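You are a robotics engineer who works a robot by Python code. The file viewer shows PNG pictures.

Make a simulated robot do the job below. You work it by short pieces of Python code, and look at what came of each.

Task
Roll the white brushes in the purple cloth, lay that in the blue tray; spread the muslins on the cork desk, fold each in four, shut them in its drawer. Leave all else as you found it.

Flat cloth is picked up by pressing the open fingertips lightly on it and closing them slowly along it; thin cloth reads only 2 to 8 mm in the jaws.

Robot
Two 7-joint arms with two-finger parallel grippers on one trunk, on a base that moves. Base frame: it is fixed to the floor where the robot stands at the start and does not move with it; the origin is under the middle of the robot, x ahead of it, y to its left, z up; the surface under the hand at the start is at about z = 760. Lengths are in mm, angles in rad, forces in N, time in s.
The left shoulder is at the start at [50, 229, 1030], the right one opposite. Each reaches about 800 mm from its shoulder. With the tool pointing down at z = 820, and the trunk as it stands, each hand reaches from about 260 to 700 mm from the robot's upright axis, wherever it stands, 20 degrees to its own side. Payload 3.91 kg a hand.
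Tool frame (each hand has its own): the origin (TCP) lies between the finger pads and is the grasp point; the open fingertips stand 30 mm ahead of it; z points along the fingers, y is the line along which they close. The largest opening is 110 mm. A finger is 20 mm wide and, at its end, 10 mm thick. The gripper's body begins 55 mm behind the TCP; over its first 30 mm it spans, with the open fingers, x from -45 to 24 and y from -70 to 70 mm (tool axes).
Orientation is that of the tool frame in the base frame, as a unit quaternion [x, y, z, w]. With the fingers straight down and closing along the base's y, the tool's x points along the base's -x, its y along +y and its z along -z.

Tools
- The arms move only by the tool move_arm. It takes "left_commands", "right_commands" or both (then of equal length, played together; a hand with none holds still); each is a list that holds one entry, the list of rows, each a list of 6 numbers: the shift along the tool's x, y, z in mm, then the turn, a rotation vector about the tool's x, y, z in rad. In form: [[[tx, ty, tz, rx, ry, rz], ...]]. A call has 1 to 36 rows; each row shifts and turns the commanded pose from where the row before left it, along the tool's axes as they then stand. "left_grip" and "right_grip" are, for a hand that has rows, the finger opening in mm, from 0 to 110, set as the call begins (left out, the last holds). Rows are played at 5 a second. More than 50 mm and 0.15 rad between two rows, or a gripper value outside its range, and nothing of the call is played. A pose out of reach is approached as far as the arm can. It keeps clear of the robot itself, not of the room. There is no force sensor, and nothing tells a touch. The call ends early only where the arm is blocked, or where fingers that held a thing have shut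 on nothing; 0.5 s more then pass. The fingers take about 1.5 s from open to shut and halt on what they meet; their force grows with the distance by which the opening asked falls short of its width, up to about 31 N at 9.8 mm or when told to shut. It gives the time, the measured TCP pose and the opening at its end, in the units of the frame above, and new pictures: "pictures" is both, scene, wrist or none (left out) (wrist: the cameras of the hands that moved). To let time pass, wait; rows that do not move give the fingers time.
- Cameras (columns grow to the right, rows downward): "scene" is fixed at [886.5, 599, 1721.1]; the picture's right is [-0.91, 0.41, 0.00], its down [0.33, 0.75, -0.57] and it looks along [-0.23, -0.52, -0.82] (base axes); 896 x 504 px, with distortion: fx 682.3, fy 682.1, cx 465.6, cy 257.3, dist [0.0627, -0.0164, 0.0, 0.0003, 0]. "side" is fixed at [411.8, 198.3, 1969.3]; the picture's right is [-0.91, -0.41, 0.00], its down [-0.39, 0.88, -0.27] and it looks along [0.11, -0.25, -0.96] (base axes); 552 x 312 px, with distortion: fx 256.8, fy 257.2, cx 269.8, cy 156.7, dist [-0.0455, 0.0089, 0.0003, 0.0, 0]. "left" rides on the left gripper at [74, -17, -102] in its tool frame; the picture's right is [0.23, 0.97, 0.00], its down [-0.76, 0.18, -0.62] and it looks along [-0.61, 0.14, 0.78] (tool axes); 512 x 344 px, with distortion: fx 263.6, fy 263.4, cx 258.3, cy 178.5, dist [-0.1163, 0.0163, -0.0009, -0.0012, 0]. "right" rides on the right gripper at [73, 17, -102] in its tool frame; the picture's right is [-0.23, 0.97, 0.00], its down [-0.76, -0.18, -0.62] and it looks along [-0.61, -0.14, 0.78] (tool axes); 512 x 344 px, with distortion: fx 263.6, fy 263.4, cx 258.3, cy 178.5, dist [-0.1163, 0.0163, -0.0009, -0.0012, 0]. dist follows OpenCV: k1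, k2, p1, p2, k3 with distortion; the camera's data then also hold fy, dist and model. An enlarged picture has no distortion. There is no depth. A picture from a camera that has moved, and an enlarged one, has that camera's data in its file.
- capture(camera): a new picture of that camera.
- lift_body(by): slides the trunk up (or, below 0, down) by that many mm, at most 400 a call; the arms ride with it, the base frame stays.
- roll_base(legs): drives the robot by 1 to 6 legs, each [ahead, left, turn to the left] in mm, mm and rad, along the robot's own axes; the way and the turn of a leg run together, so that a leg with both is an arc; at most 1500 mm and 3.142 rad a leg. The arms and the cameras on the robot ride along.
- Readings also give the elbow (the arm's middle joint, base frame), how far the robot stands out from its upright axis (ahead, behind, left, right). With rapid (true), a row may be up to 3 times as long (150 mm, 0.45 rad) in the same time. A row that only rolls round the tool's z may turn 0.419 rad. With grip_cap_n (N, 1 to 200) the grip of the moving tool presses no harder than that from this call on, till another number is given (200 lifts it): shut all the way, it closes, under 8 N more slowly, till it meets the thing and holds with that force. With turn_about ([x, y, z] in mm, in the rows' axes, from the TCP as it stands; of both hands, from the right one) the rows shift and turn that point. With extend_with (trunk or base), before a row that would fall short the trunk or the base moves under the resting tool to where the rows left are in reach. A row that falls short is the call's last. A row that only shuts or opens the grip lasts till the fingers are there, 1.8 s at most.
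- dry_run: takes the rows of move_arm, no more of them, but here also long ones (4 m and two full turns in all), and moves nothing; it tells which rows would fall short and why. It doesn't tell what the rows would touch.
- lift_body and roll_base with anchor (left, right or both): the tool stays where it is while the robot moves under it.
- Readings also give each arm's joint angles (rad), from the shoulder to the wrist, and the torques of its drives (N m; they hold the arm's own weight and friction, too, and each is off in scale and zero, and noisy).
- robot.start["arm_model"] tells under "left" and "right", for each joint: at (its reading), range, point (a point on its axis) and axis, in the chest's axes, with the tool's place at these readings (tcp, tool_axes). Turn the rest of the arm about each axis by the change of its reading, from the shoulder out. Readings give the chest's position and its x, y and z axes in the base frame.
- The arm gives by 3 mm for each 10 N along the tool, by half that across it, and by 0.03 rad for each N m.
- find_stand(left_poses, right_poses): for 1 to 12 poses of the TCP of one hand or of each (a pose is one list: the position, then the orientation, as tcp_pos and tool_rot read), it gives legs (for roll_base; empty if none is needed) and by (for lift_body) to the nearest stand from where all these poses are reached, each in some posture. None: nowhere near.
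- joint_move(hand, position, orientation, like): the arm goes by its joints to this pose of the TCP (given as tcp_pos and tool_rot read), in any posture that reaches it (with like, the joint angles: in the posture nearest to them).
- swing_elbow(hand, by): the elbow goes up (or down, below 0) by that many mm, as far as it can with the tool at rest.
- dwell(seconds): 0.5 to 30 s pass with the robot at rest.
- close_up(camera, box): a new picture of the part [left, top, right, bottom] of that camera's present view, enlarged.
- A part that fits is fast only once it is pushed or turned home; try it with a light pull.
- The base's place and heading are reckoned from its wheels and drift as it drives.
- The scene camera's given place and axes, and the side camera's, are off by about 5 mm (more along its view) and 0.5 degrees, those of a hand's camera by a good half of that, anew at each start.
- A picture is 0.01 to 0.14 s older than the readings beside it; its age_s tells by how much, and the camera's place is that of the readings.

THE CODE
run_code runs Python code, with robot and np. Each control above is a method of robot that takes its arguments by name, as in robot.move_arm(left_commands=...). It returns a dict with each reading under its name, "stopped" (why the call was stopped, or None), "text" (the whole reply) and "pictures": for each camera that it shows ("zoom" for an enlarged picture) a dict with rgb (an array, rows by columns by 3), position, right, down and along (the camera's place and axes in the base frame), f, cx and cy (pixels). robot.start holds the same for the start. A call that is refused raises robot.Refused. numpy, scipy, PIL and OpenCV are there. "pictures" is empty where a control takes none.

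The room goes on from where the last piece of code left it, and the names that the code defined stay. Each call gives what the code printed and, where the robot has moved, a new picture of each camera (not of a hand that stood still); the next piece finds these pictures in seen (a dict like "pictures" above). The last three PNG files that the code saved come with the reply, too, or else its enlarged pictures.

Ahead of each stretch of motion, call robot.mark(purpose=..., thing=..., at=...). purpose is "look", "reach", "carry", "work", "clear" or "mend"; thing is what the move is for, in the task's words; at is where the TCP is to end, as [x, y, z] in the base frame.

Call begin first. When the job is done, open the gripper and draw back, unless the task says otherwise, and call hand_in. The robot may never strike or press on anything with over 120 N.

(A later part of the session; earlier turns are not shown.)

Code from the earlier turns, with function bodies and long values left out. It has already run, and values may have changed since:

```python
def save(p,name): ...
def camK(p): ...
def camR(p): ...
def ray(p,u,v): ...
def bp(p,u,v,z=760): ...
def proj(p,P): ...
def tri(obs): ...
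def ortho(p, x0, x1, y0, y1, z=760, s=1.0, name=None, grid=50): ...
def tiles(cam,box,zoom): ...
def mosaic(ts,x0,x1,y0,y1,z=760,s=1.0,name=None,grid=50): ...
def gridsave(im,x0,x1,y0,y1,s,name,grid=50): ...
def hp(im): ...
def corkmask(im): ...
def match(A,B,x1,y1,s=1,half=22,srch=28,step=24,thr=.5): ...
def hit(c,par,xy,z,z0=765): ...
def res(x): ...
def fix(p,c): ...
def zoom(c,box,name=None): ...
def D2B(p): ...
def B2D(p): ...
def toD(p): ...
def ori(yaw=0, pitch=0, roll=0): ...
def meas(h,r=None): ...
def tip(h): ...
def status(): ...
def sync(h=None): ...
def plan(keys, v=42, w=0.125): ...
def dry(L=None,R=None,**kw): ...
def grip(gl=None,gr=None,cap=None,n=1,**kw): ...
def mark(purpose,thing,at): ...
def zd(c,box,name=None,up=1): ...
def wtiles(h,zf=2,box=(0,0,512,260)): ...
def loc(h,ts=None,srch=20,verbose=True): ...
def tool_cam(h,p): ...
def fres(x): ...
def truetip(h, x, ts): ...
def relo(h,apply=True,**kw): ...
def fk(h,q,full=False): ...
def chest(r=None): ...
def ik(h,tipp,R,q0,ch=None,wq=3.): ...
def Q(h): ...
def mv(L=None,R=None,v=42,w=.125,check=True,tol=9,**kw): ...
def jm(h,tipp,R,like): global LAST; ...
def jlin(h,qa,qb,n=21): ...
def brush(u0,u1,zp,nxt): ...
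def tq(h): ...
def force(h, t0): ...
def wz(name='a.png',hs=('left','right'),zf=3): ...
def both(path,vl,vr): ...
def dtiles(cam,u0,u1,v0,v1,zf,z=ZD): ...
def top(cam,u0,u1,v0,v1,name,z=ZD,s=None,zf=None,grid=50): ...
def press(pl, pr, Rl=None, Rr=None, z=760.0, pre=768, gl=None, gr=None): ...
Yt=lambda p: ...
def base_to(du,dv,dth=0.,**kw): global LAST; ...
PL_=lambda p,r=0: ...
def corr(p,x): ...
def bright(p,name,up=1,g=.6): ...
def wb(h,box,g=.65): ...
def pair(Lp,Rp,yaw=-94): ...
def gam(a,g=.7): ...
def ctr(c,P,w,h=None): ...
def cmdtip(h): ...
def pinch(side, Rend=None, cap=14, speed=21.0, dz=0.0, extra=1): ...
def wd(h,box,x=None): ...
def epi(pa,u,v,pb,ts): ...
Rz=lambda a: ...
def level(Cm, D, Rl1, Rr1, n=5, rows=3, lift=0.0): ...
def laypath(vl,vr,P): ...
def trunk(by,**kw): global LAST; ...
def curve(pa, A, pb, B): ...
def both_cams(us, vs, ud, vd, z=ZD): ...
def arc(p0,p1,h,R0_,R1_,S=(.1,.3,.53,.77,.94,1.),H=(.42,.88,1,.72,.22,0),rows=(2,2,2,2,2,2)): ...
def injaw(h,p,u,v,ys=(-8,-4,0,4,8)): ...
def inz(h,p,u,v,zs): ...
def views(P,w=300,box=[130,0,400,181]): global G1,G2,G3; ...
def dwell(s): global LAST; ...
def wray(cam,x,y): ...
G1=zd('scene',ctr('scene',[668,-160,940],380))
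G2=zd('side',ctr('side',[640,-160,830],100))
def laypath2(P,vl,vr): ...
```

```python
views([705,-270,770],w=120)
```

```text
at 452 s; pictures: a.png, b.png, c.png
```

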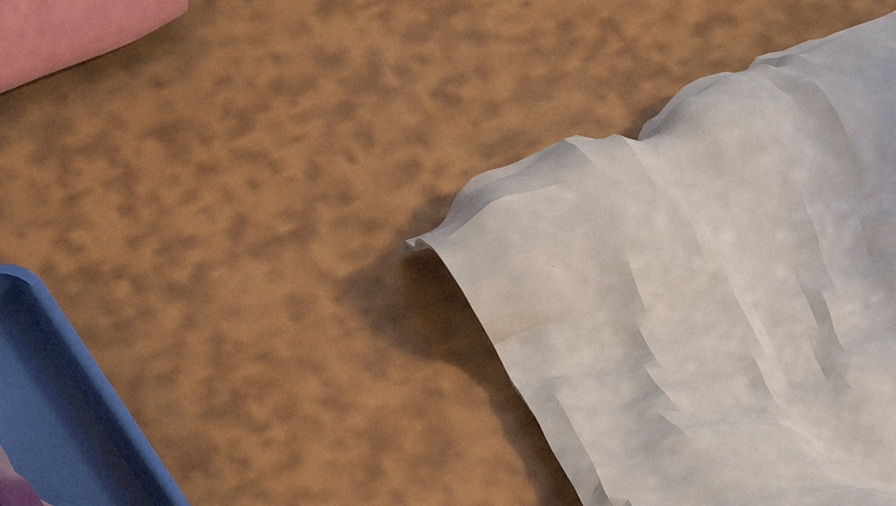

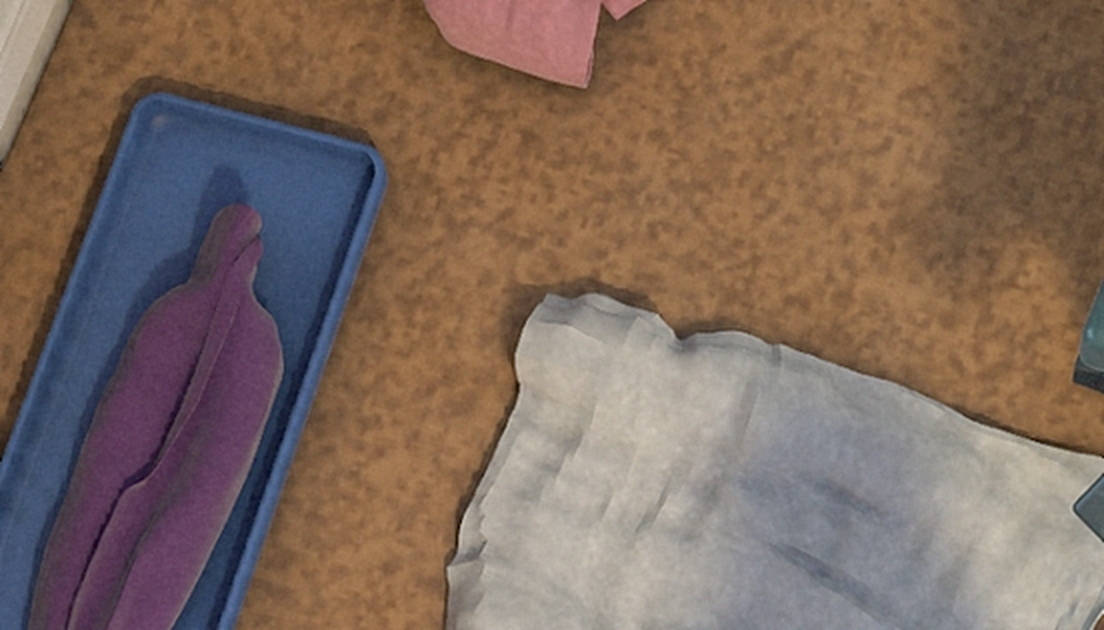

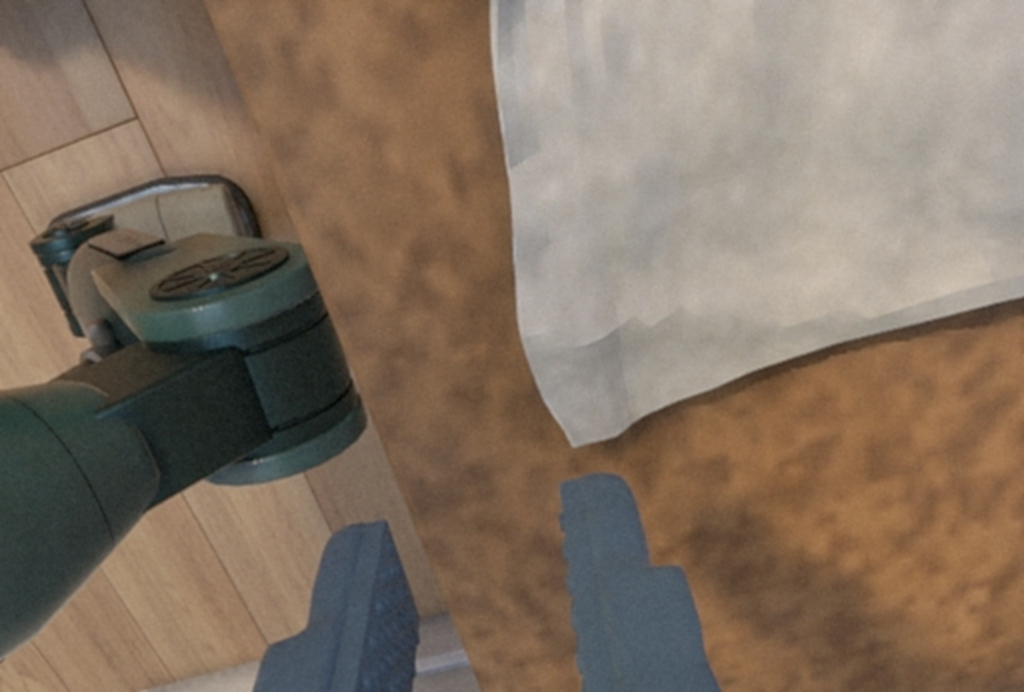

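```python
print(tri([(G1,405,242),(G2,546/2,295/2)]))
print(tri([(G1,432,243),(G2,525/2,325/2)]), 'far edge crest')
print(both_cams(702,-45,705,-43))
Rl=ori(-90,0,0);Rr=ori(-270,0,0)
L=[([560,-50,835],Rl),([700,-56,800],Rl)]
R=[([520,-285,840],ori(-153,0,0)),([620,-280,840],ori(-212,0,0)),([712,-272,815],Rr)]
dry(L,R)
for y in(-90,-180,-225,-270):
    print(y,ik('right',[712,-272,770],ori(y,0,0),Q('right')))
```

```text
(array([ 712.34, -277.35,  772.89]), [array([0.9, 0.1]), array([ 0. , -0.1])])
(array([ 711.82, -255.38,  794.48]), [array([4.6, 1.9]), array([-0.5, -1.2])]) far edge crest
[703.5 -42.  769.7]
Traceback (most recent call last):
  File "code192", line 7, in <module>
    dry(L,R)
    ~~~^^^^^
  File "code10", line 60, in dry
    rows,_=plan(keys,**kw)
           ~~~~^^^^^^^^^^^
  File "code10", line 48, in plan
    pp=PchipInterpolator(T,np.array(P[h]))(t);rr=Slerp(T,Rot.concatenate(Rs[h]))(t)
       ~~~~~~~~~~~~~~~~~^^^^^^^^^^^^^^^^^^
ValueError: The length of `y` along `axis`=0 doesn't match the length of `x`
at 452 s; pictures: none, as the robot has not moved
```

```python
L=[([520,-46,830],Rl),([620,-52,830],Rl),([700,-56,805],Rl)]
dry(L,R)
for y in(-90,-180,-225,-270):
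    print(y,ik('right',[712,-272,770],ori(y,0,0),Q('right')))
print(robot.start['arm_model']['right'].keys() if isinstance(robot.start['arm_model']['right'],dict) else robot.start['arm_model']['right'])
```

```text
27 rows: every row is in reach
-90 (array([ 1.88,  0.07, -2.55,  1.59,  1.45, -0.57, -2.98]), np.float64(135.9379935465786), array([ 474.94, -438.79, 1186.28]))
-180 (array([ 1.41,  0.13, -1.7 ,  0.85,  1.54, -1.35, -2.43]), np.float64(0.13567893866279793), array([ 479.74, -449.05, 1053.99]))
-225 (array([ 1.4 ,  0.13, -1.69,  0.85,  1.54, -1.35, -1.65]), np.float64(0.10565539553129516), array([ 479.65, -449.04, 1053.45]))
-270 (array([ 1.4 ,  0.13, -1.68,  0.84,  1.53, -1.36, -0.86]), np.float64(0.09561565933218585), array([ 479.51, -449.1 , 1052.71]))
dict_keys(['at', 'range', 'point', 'axis', 'slides', 'tcp', 'tool_axes'])
at 452 s; pictures: scene, side
```

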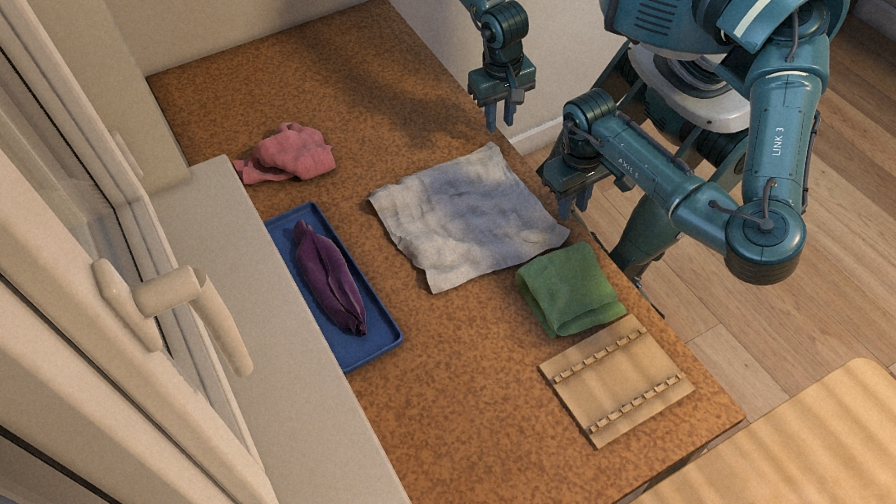

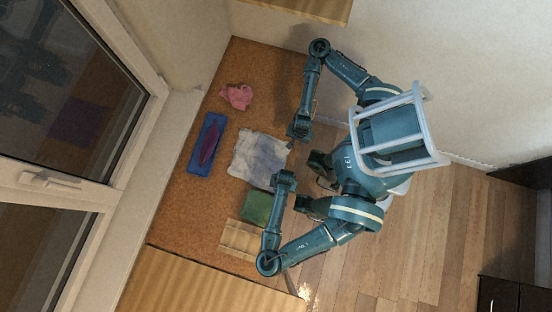

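```python
mark('reach','grey muslin far corners',[700,-56,805])
L=[([520,-46,830],Rl),([620,-52,830],Rl),([699,-56,800],Rl)]
R=[([520,-285,840],ori(-153,0,0)),([620,-278,840],ori(-212,0,0)),([708,-270,812],Rr)]
mv(L,R,gl=30,gr=32,w=.14)
xl,tl=relo('left');xr,tr=relo('right')
GL=wd('left',[130,40,400,221],xl);bright(GL,'a.png',2,.8)
GR=wd('right',[130,40,400,221],xr);bright(GR,'b.png',2,.8)
G1=zd('scene',ctr('scene',[705,-160,770],220));bright(G1,'c.png',1,.8)
```

```text
left 24 rows tip [700.13 -55.36 799.74] err [ 0.96  0.57 -0.26] w 30.0
right 24 rows tip [ 708.81 -271.54  812.38] err [ 0.81 -1.54  0.38] w 32.0
left n 36 cam shift [ 1.97  2.67 -2.49] rot mrad [ 2.53  0.87 11.61] med 0.08 tip shift [ 2.69  3.24 -2.69]
left true tip [696.09 -54.26 798.97] off [0.24 8.32 1.57] was [4.28 7.22 2.34] rot [ 2.85 -0.53  9.3 ]
right n 46 cam shift [-2.96  3.48  0.07] rot mrad [ 6.51 -6.9   3.08] med 0.12 tip shift [-2.27  4.4   0.68]
right true tip [ 709.37 -266.63  812.77] off [-2.4   6.4   2.07] was [-2.96  1.49  1.68] rot [ 7.01 -7.05  3.22]
at 457 s; pictures: scene, right, left, side, a.png, b.png, c.png
```

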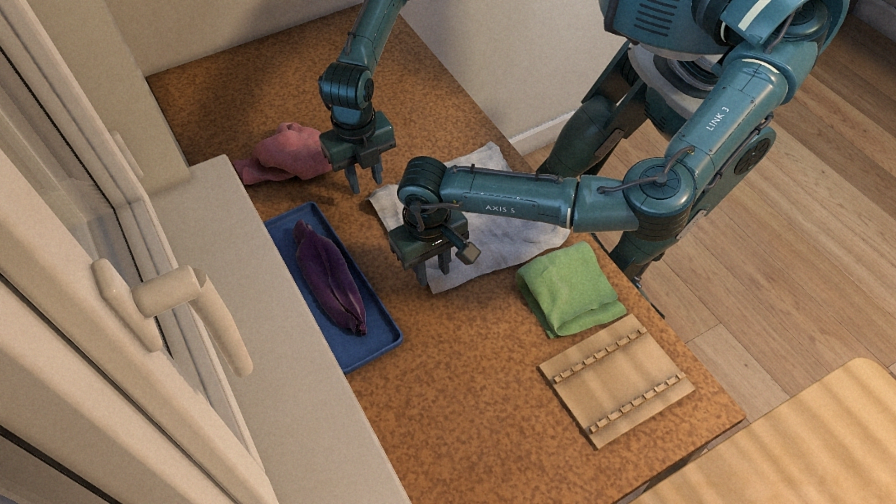

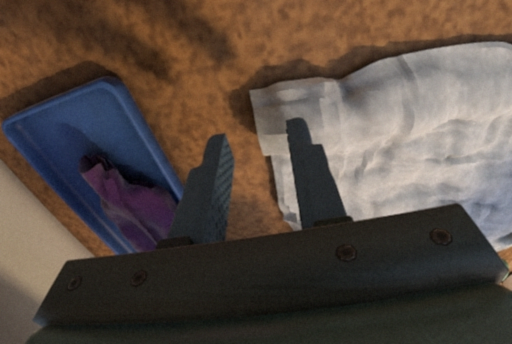

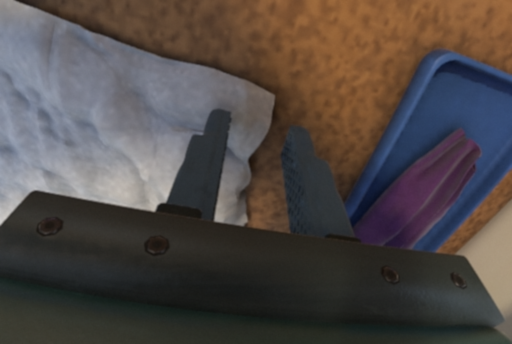

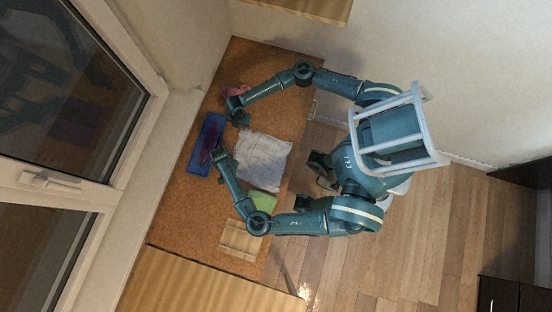

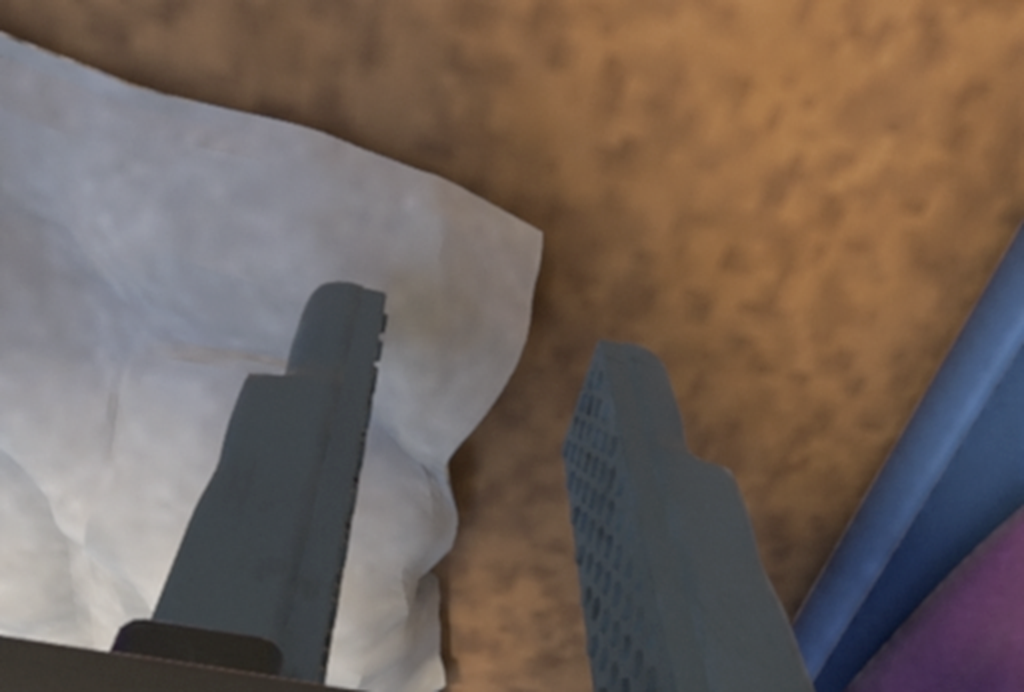

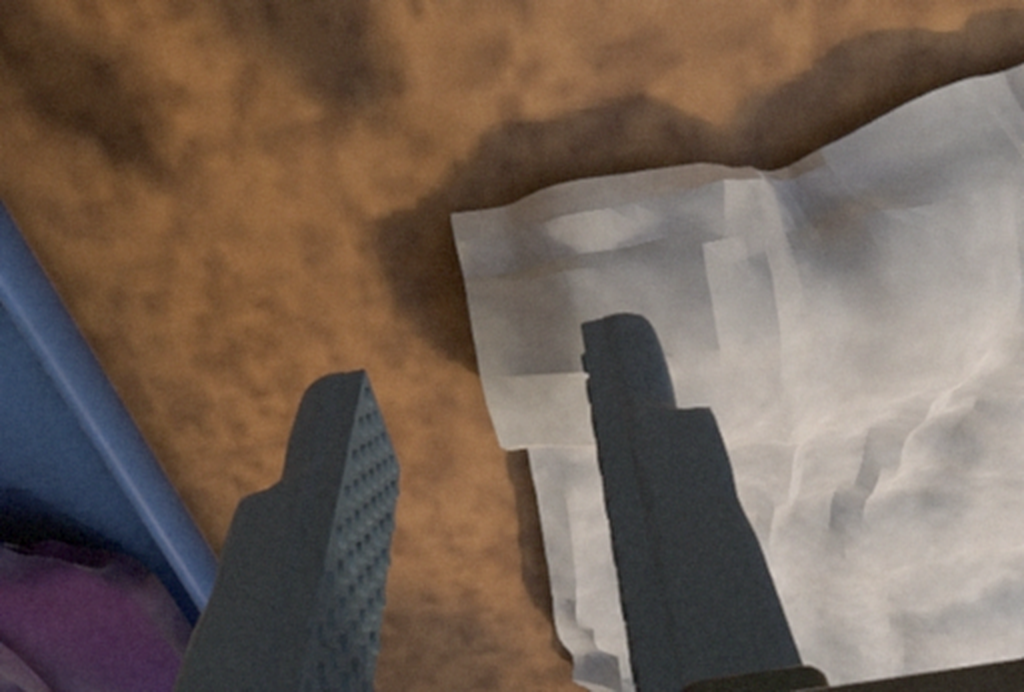

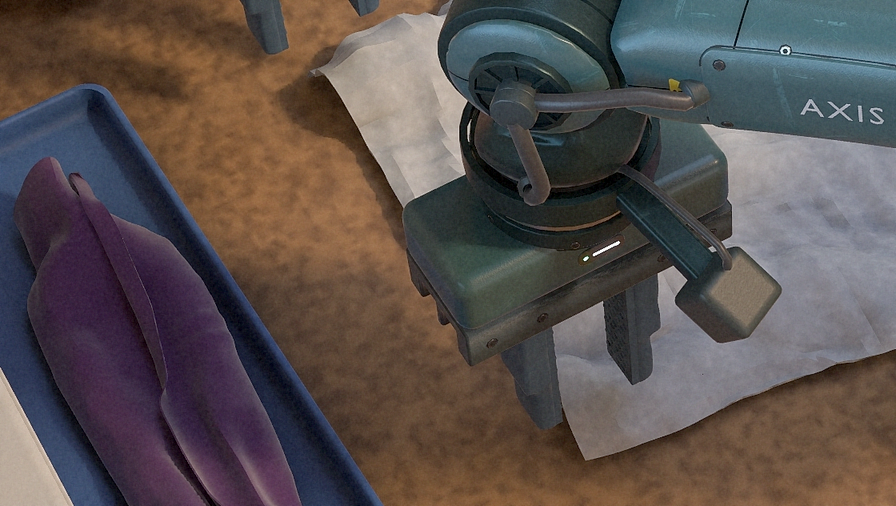

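```python
print('FL',tri([(GL,543/2,232/2),(G1,585,460)]))
print('FR',tri([(GR,451/2,213/2),(G1,310,73)]))
for px in[(543,232),(530,335),(500,395),(450,460),(440,178),(320,130)]:
    print(px,[bp(GL,px[0]/2,px[1]/2,z).round(1) for z in(768,775)])
for px in[(451,213),(466,280),(480,375),(500,448),(560,183),(700,162)]:
    print(px,[bp(GR,px[0]/2,px[1]/2,z).round(1) for z in(770,778,786)])
```

```text
FL (array([703.71, -42.22, 769.83]), [array([-0.1, -0.2]), array([ 0. , -0.2])])
FR (array([ 711.94, -281.13,  767.78]), [array([1.7, 0.2]), array([-1.4,  0.1])])
(543, 232) [array([704. , -42.9, 768. ]), array([702.9, -40.5, 775. ])]
(530, 335) [array([707.2, -62.2, 768. ]), array([706., -59., 775.])]
(500, 395) [array([705.1, -75.9, 768. ]), array([703.9, -72.1, 775. ])]
(450, 460) [array([699.1, -93.1, 768. ]), array([698.2, -88.5, 775. ])]
(440, 178) [array([684.7, -38.3, 768. ]), array([684.4, -36.1, 775. ])]
(320, 130) [array([664.2, -35.6, 768. ]), array([664.8, -33.5, 775. ])]
(451, 213) [array([ 712.3, -282.1,  770. ]), array([ 711.3, -284.9,  778. ]), array([ 710.3, -287.7,  786. ])]
(466, 280) [array([ 712.7, -268.6,  770. ]), array([ 711.7, -272. ,  778. ]), array([ 710.7, -275.4,  786. ])]
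(480, 375) [array([ 714.9, -247.3,  770. ]), array([ 713.8, -251.7,  778. ]), array([ 712.7, -256.1,  786. ])]
(500, 448) [array([ 714.9, -228.3,  770. ]), array([ 713.8, -233.6,  778. ]), array([ 712.7, -238.9,  786. ])]
(560, 183) [array([ 691.4, -283. ,  770. ]), array([ 691.4, -285.7,  778. ]), array([ 691.4, -288.5,  786. ])]
(700, 162) [array([ 666. , -280.9,  770. ]), array([ 667.2, -283.8,  778. ]), array([ 668.3, -286.6,  786. ])]
at 457 s; pictures: none, as the robot has not moved
```

```python
sync()
mark('reach','grey muslin far corners',[699,-54,761])
press([699.5,-54],[707.5,-269.5],Rl,Rr,z=760.5,pre=772)
GL=wd('left',[130,40,400,221],xl);bright(GL,'a.png',2,.8)
GR=wd('right',[130,40,400,221],xr);bright(GR,'b.png',2,.8)
```

```text
{'left': (760.5, np.float64(1.9)), 'right': (760.5, np.float64(1.9))}
at 458 s; pictures: scene, right, left, side, a.png, b.png
```

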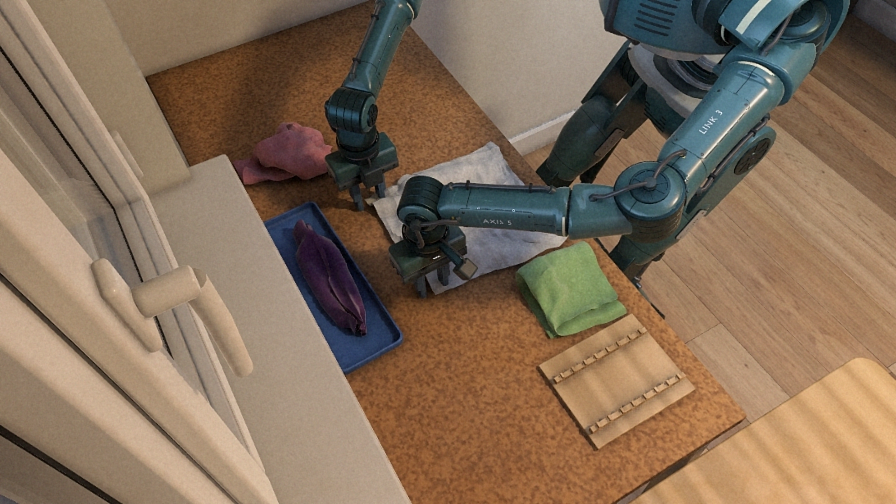

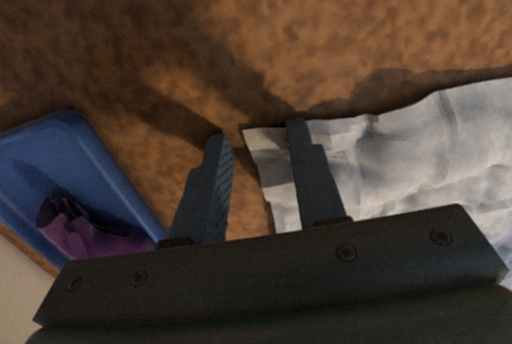

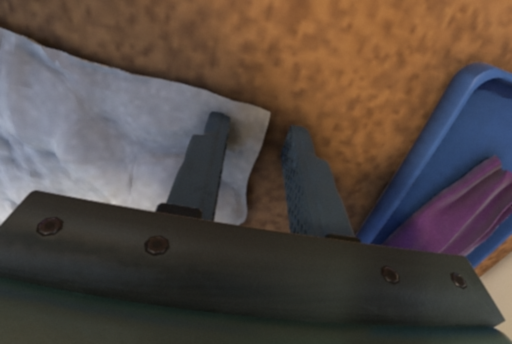

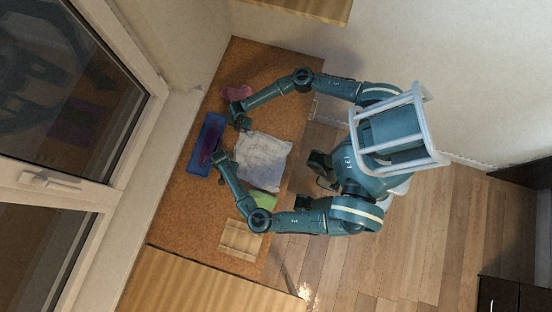

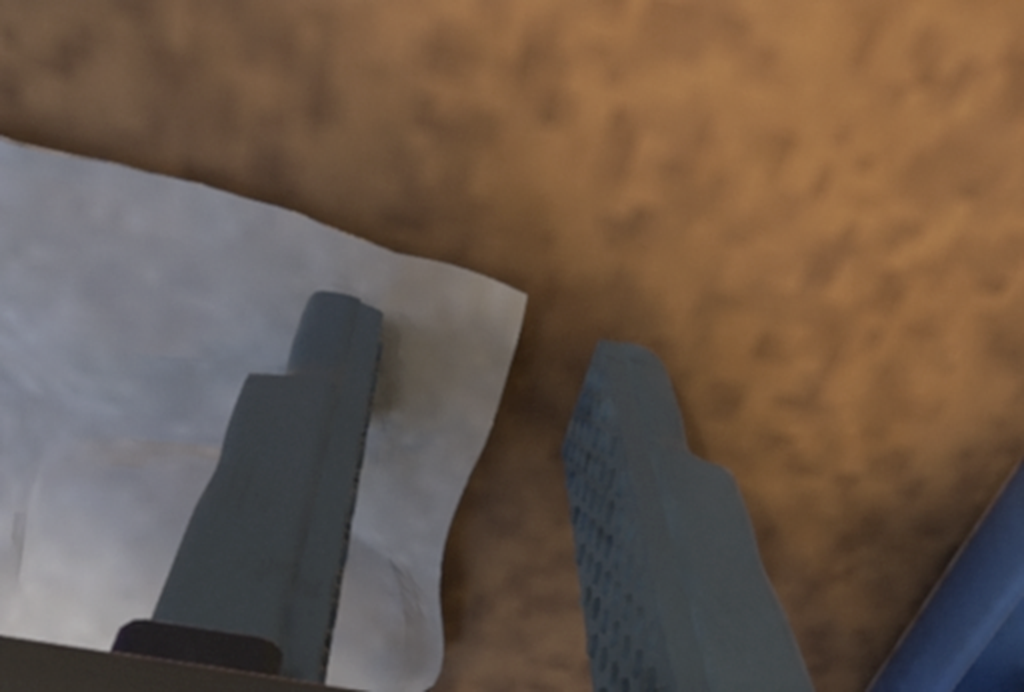

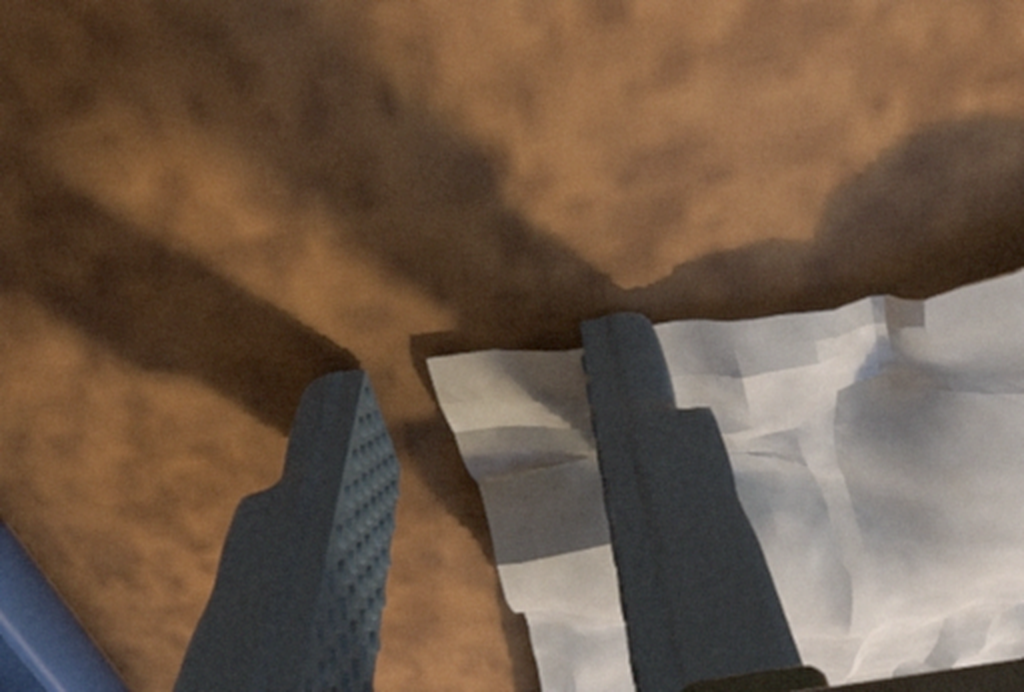

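```python
mark('work','grey muslin first fold',[686,-54,761])
pinch({'left':-1,'right':1})
pl,pr=cmdtip('left'),cmdtip('right');print(pl,pr)
mv(L=[([pl[0]-2,-46,778],Rl,2)],R=[([pr[0]-3,-277,778],Rr,2)])
GL=wd('left',[130,40,400,221],xl);bright(GL,'a.png',2,.8)
GR=wd('right',[130,40,400,221],xr);bright(GR,'b.png',2,.8)
top('scene',400,800,-360,160,'c.png')
```

```text
left 9 rows tip [686.29 -54.91 762.87] err [ 0.71 -0.74  2.37] w 2.0
right 9 rows tip [ 693.39 -269.17  762.07] err [0.68 0.38 1.57] w 2.0
[685.5 -54.  760.5] [ 692.5 -269.5  760.5]
left 2 rows tip [682.42 -46.29 777.87] err [-0.94 -0.17 -0.13] w 2.0
right 2 rows tip [ 689.14 -276.73  777.87] err [-0.39  0.4  -0.13] w 2.0
at 461 s; pictures: scene, right, left, side, a.png, b.png, c.png
```

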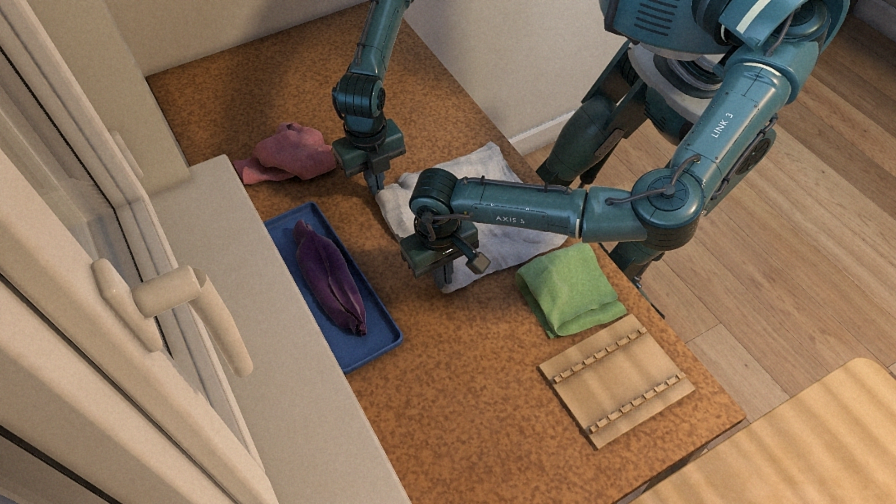

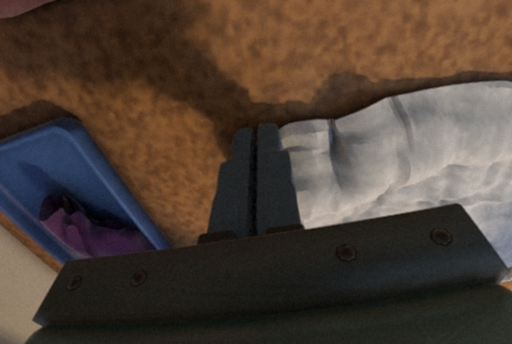

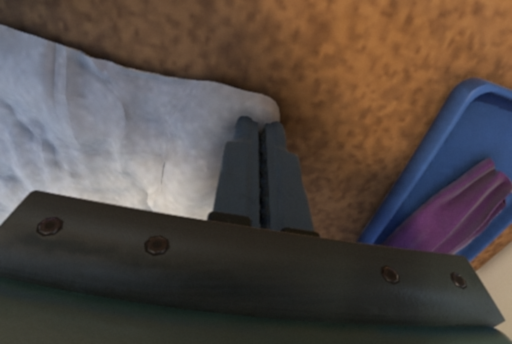

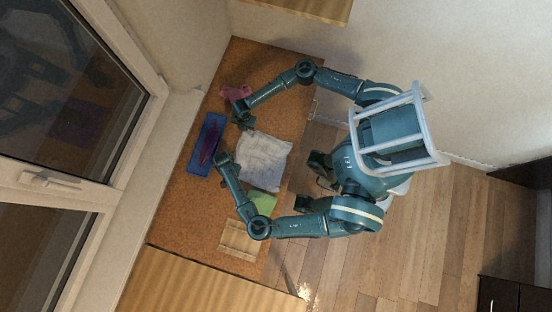

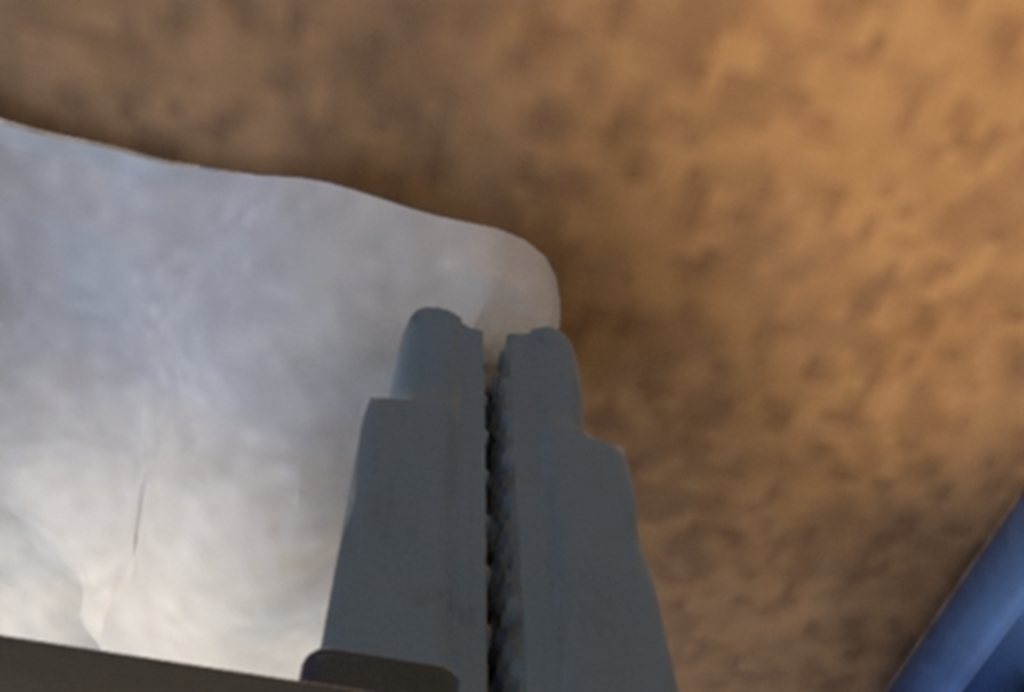

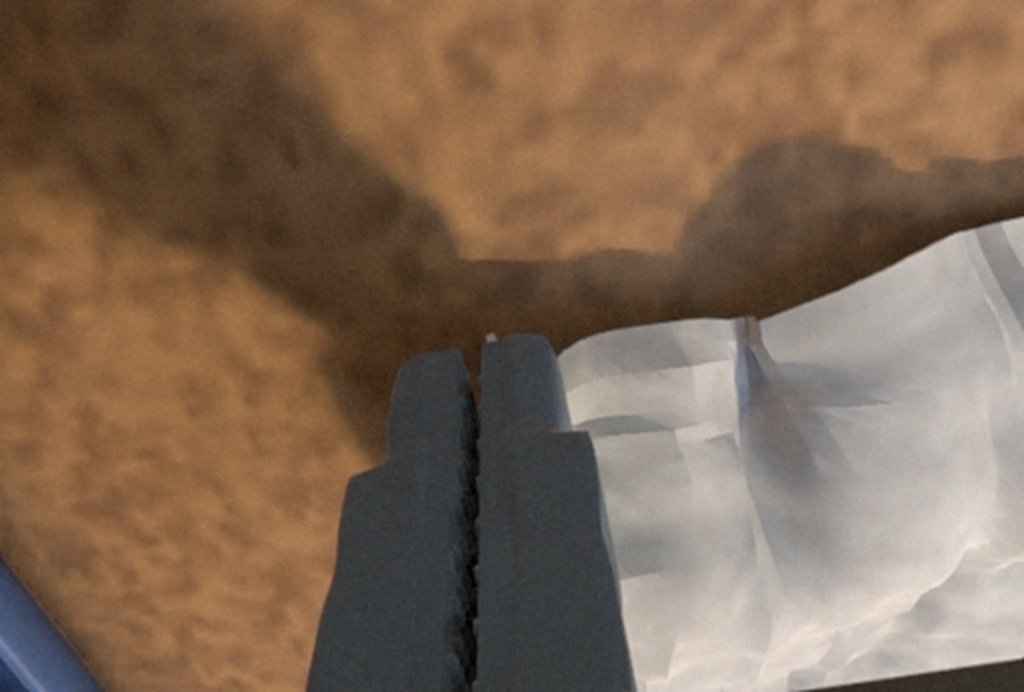

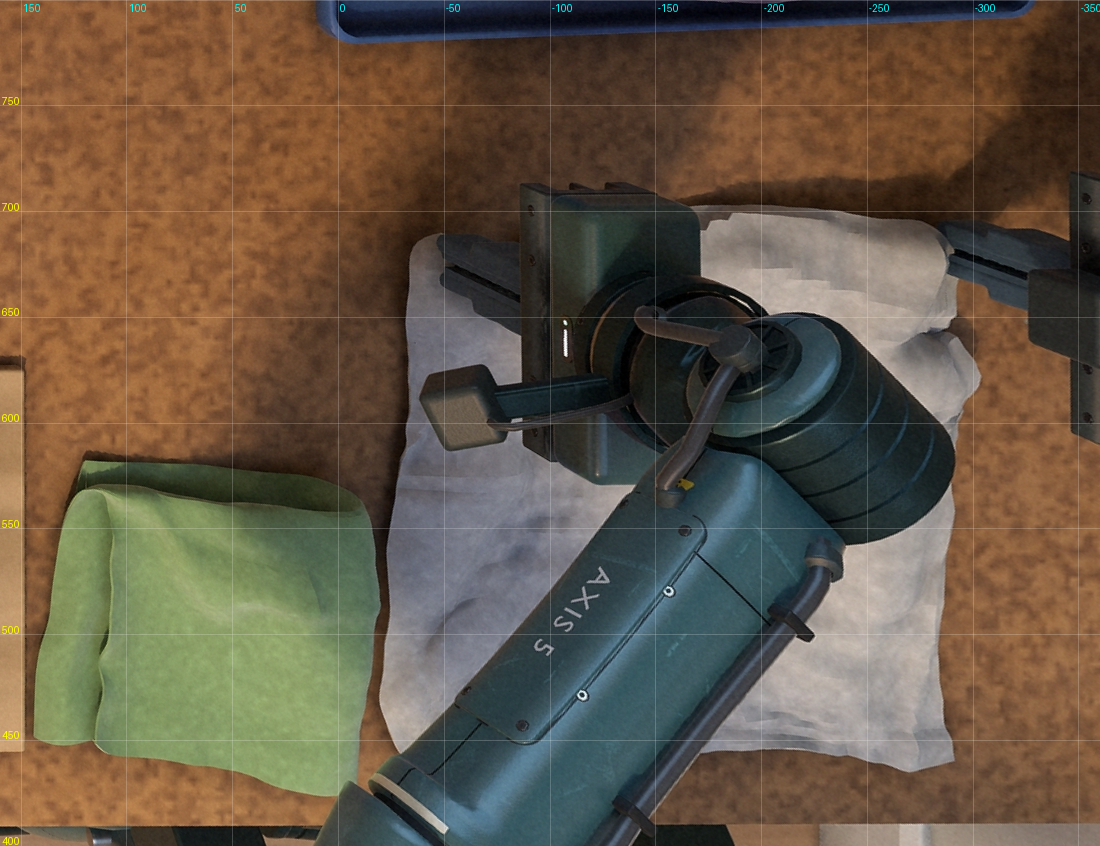

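```python
mark('work','grey muslin first fold',[458,-40,773])
KL=arc(cmdtip('left'),[458,-39,774],72,Rl,ori(-90,10,0));KR=arc(cmdtip('right'),[457,-279,773],72,Rr,ori(-270,10,0))
mv(L=KL,R=KR)
status()
GL=wd('left',[130,40,400,221],xl);bright(GL,'a.png',2,.8)
GR=wd('right',[130,40,400,221],xr);bright(GR,'b.png',2,.8)
top('scene',400,800,-360,160,'c.png')
```

```text
left 12 rows tip [457.24 -39.58 775.47] err [-0.45 -0.46  1.52] w 2.0
right 12 rows tip [ 456.66 -279.5   772.32] err [-0.34 -0.52 -0.68] w 2.0
left tip [457.24 -39.58 775.47] meas-cmd [-0.45 -0.46  1.52] rot err mrad [-3.53 10.22 -1.58] w 2.0 elb [ 389.  251. 1023.]
   q [1.17, 0.84, -1.64, 2.33, 0.96, -1.48, -0.03] tq [8.69, 2.6, 4.58, 2.06, -0.1, -0.41, -0.02]
right tip [ 456.66 -279.5   772.32] meas-cmd [-0.34 -0.52 -0.68] rot err mrad [-0.49  0.04  5.86] w 2.0 elb [ 442. -575. 1067.]
   q [1.44, 0.56, -1.91, 2.22, 1.05, -1.35, 0.17] tq [12.14, 2.11, 7.06, 2.87, -0.11, -0.34, -0.33]
t 464.2 stopped None chest [ 128.87 -193.13 1110.  ]
at 464 s; pictures: scene, right, left, side, a.png, b.png, c.png
```

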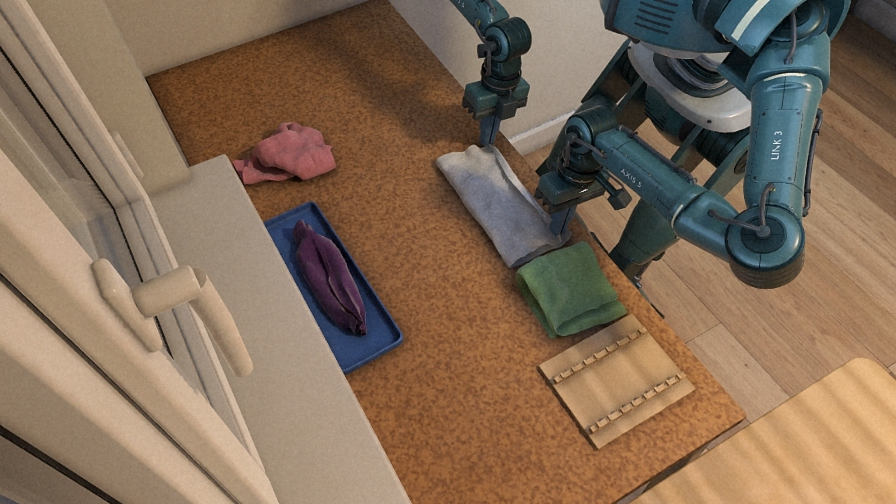

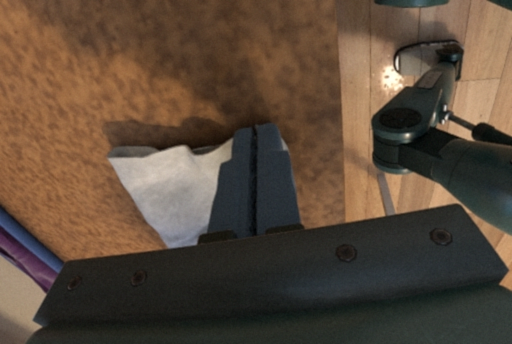

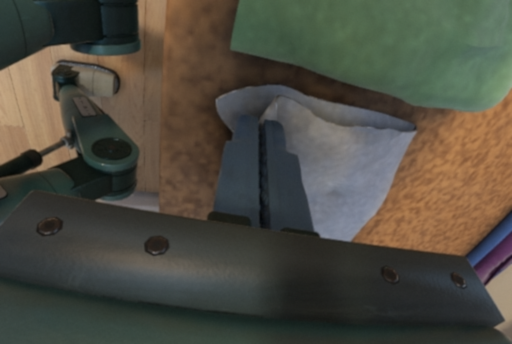

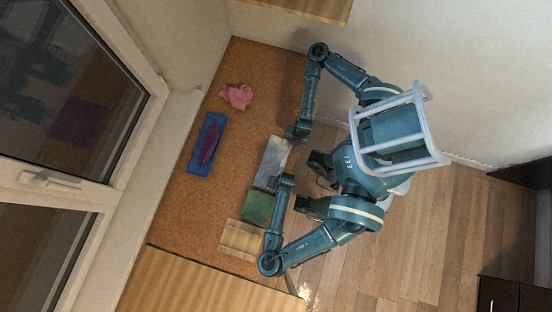

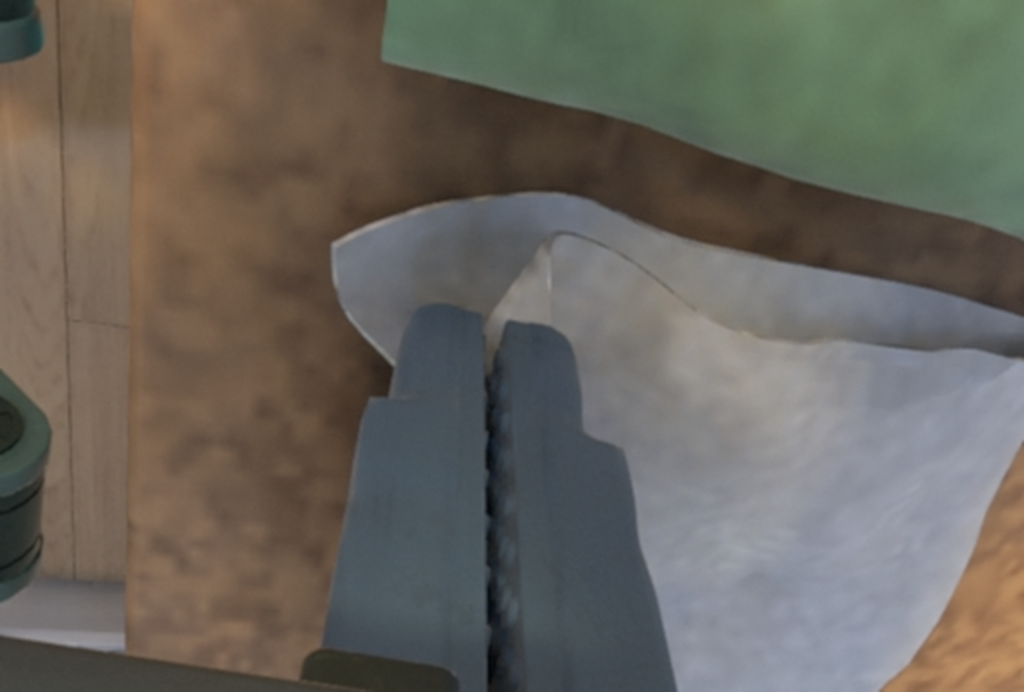

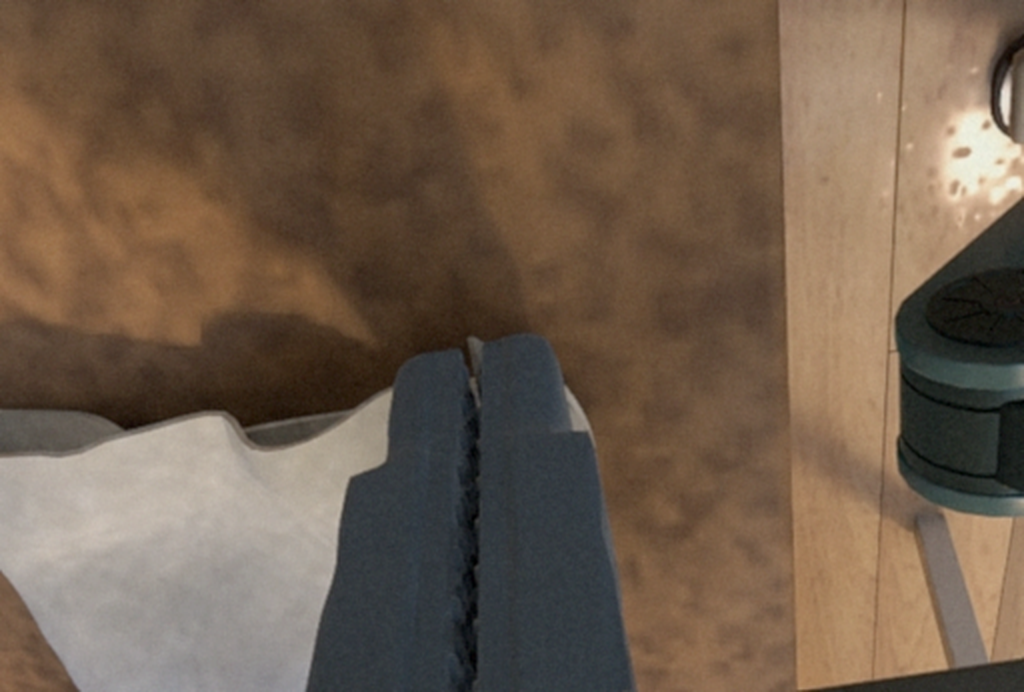

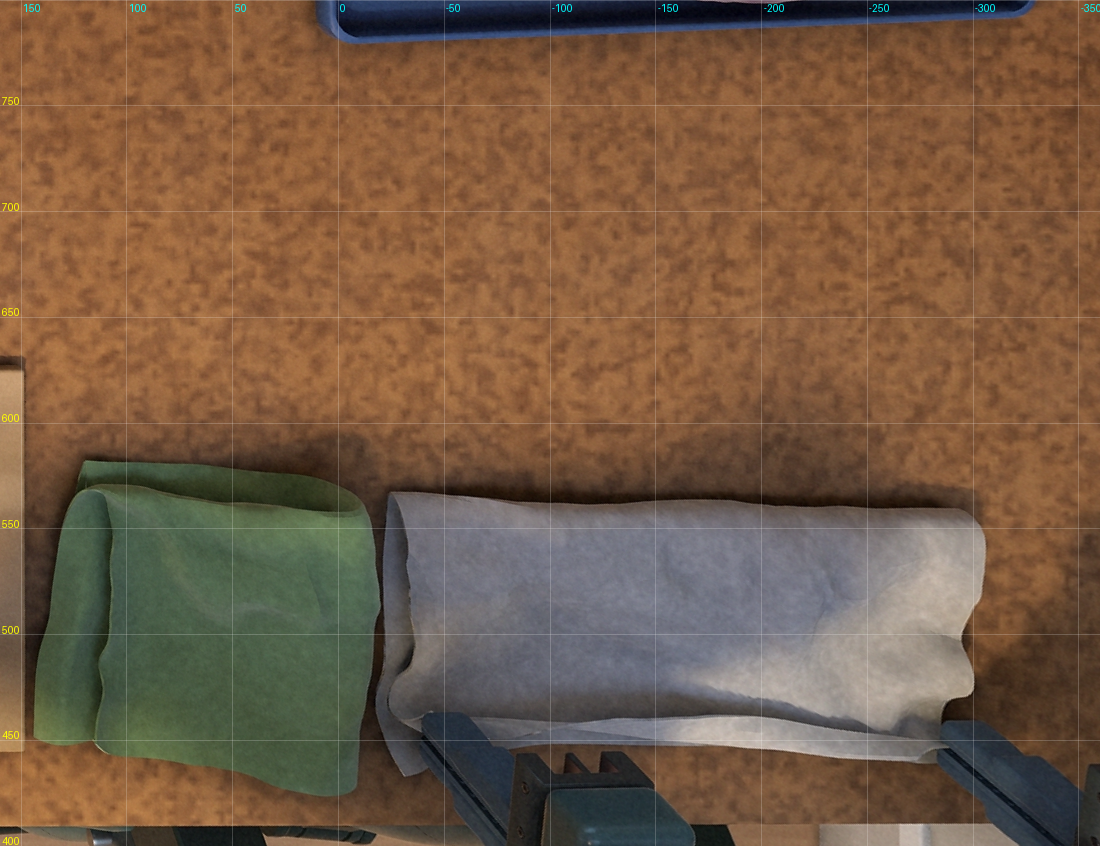

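```python
mark('clear','grey muslin',[430,-40,805])
mv(L=[([446,-39,774.5],ori(-90,3,0),3),([427,-39,774],ori(-90,0,0),2),([430,-42,808],ori(-90,0,0),2)],
   R=[([445,-279,772],ori(-270,3,0),3),([427,-279,771.5],ori(-270,0,0),2),([430,-281,808],ori(-270,0,0),2)],gl=26,gr=26)
top('scene',400,640,-360,0,'a.png')
top('side',400,640,-360,0,'b.png')
xr,tr=relo('right')
GR=wd('right',[60,20,400,248],xr);bright(GR,'c.png',2,.8)
```

```text
left 7 rows tip [429.56 -41.79 809.07] err [-0.26  0.28  1.07] w 25.7
right 7 rows tip [ 429.9  -282.18  807.27] err [-0.18 -1.09 -0.73] w 25.7
right n 322 cam shift [-3.36  0.9  -0.09] rot mrad [ 5.6  -6.64  2.45] med 0.09 tip shift [-2.65  1.69  0.44]
right true tip [ 429.49 -284.88  807.02] off [-2.81  3.69  1.81] was [-2.4   6.4   2.07] rot [ 6.1  -6.79  2.6 ]
at 466 s; pictures: scene, right, left, side, a.png, b.png, c.png
```

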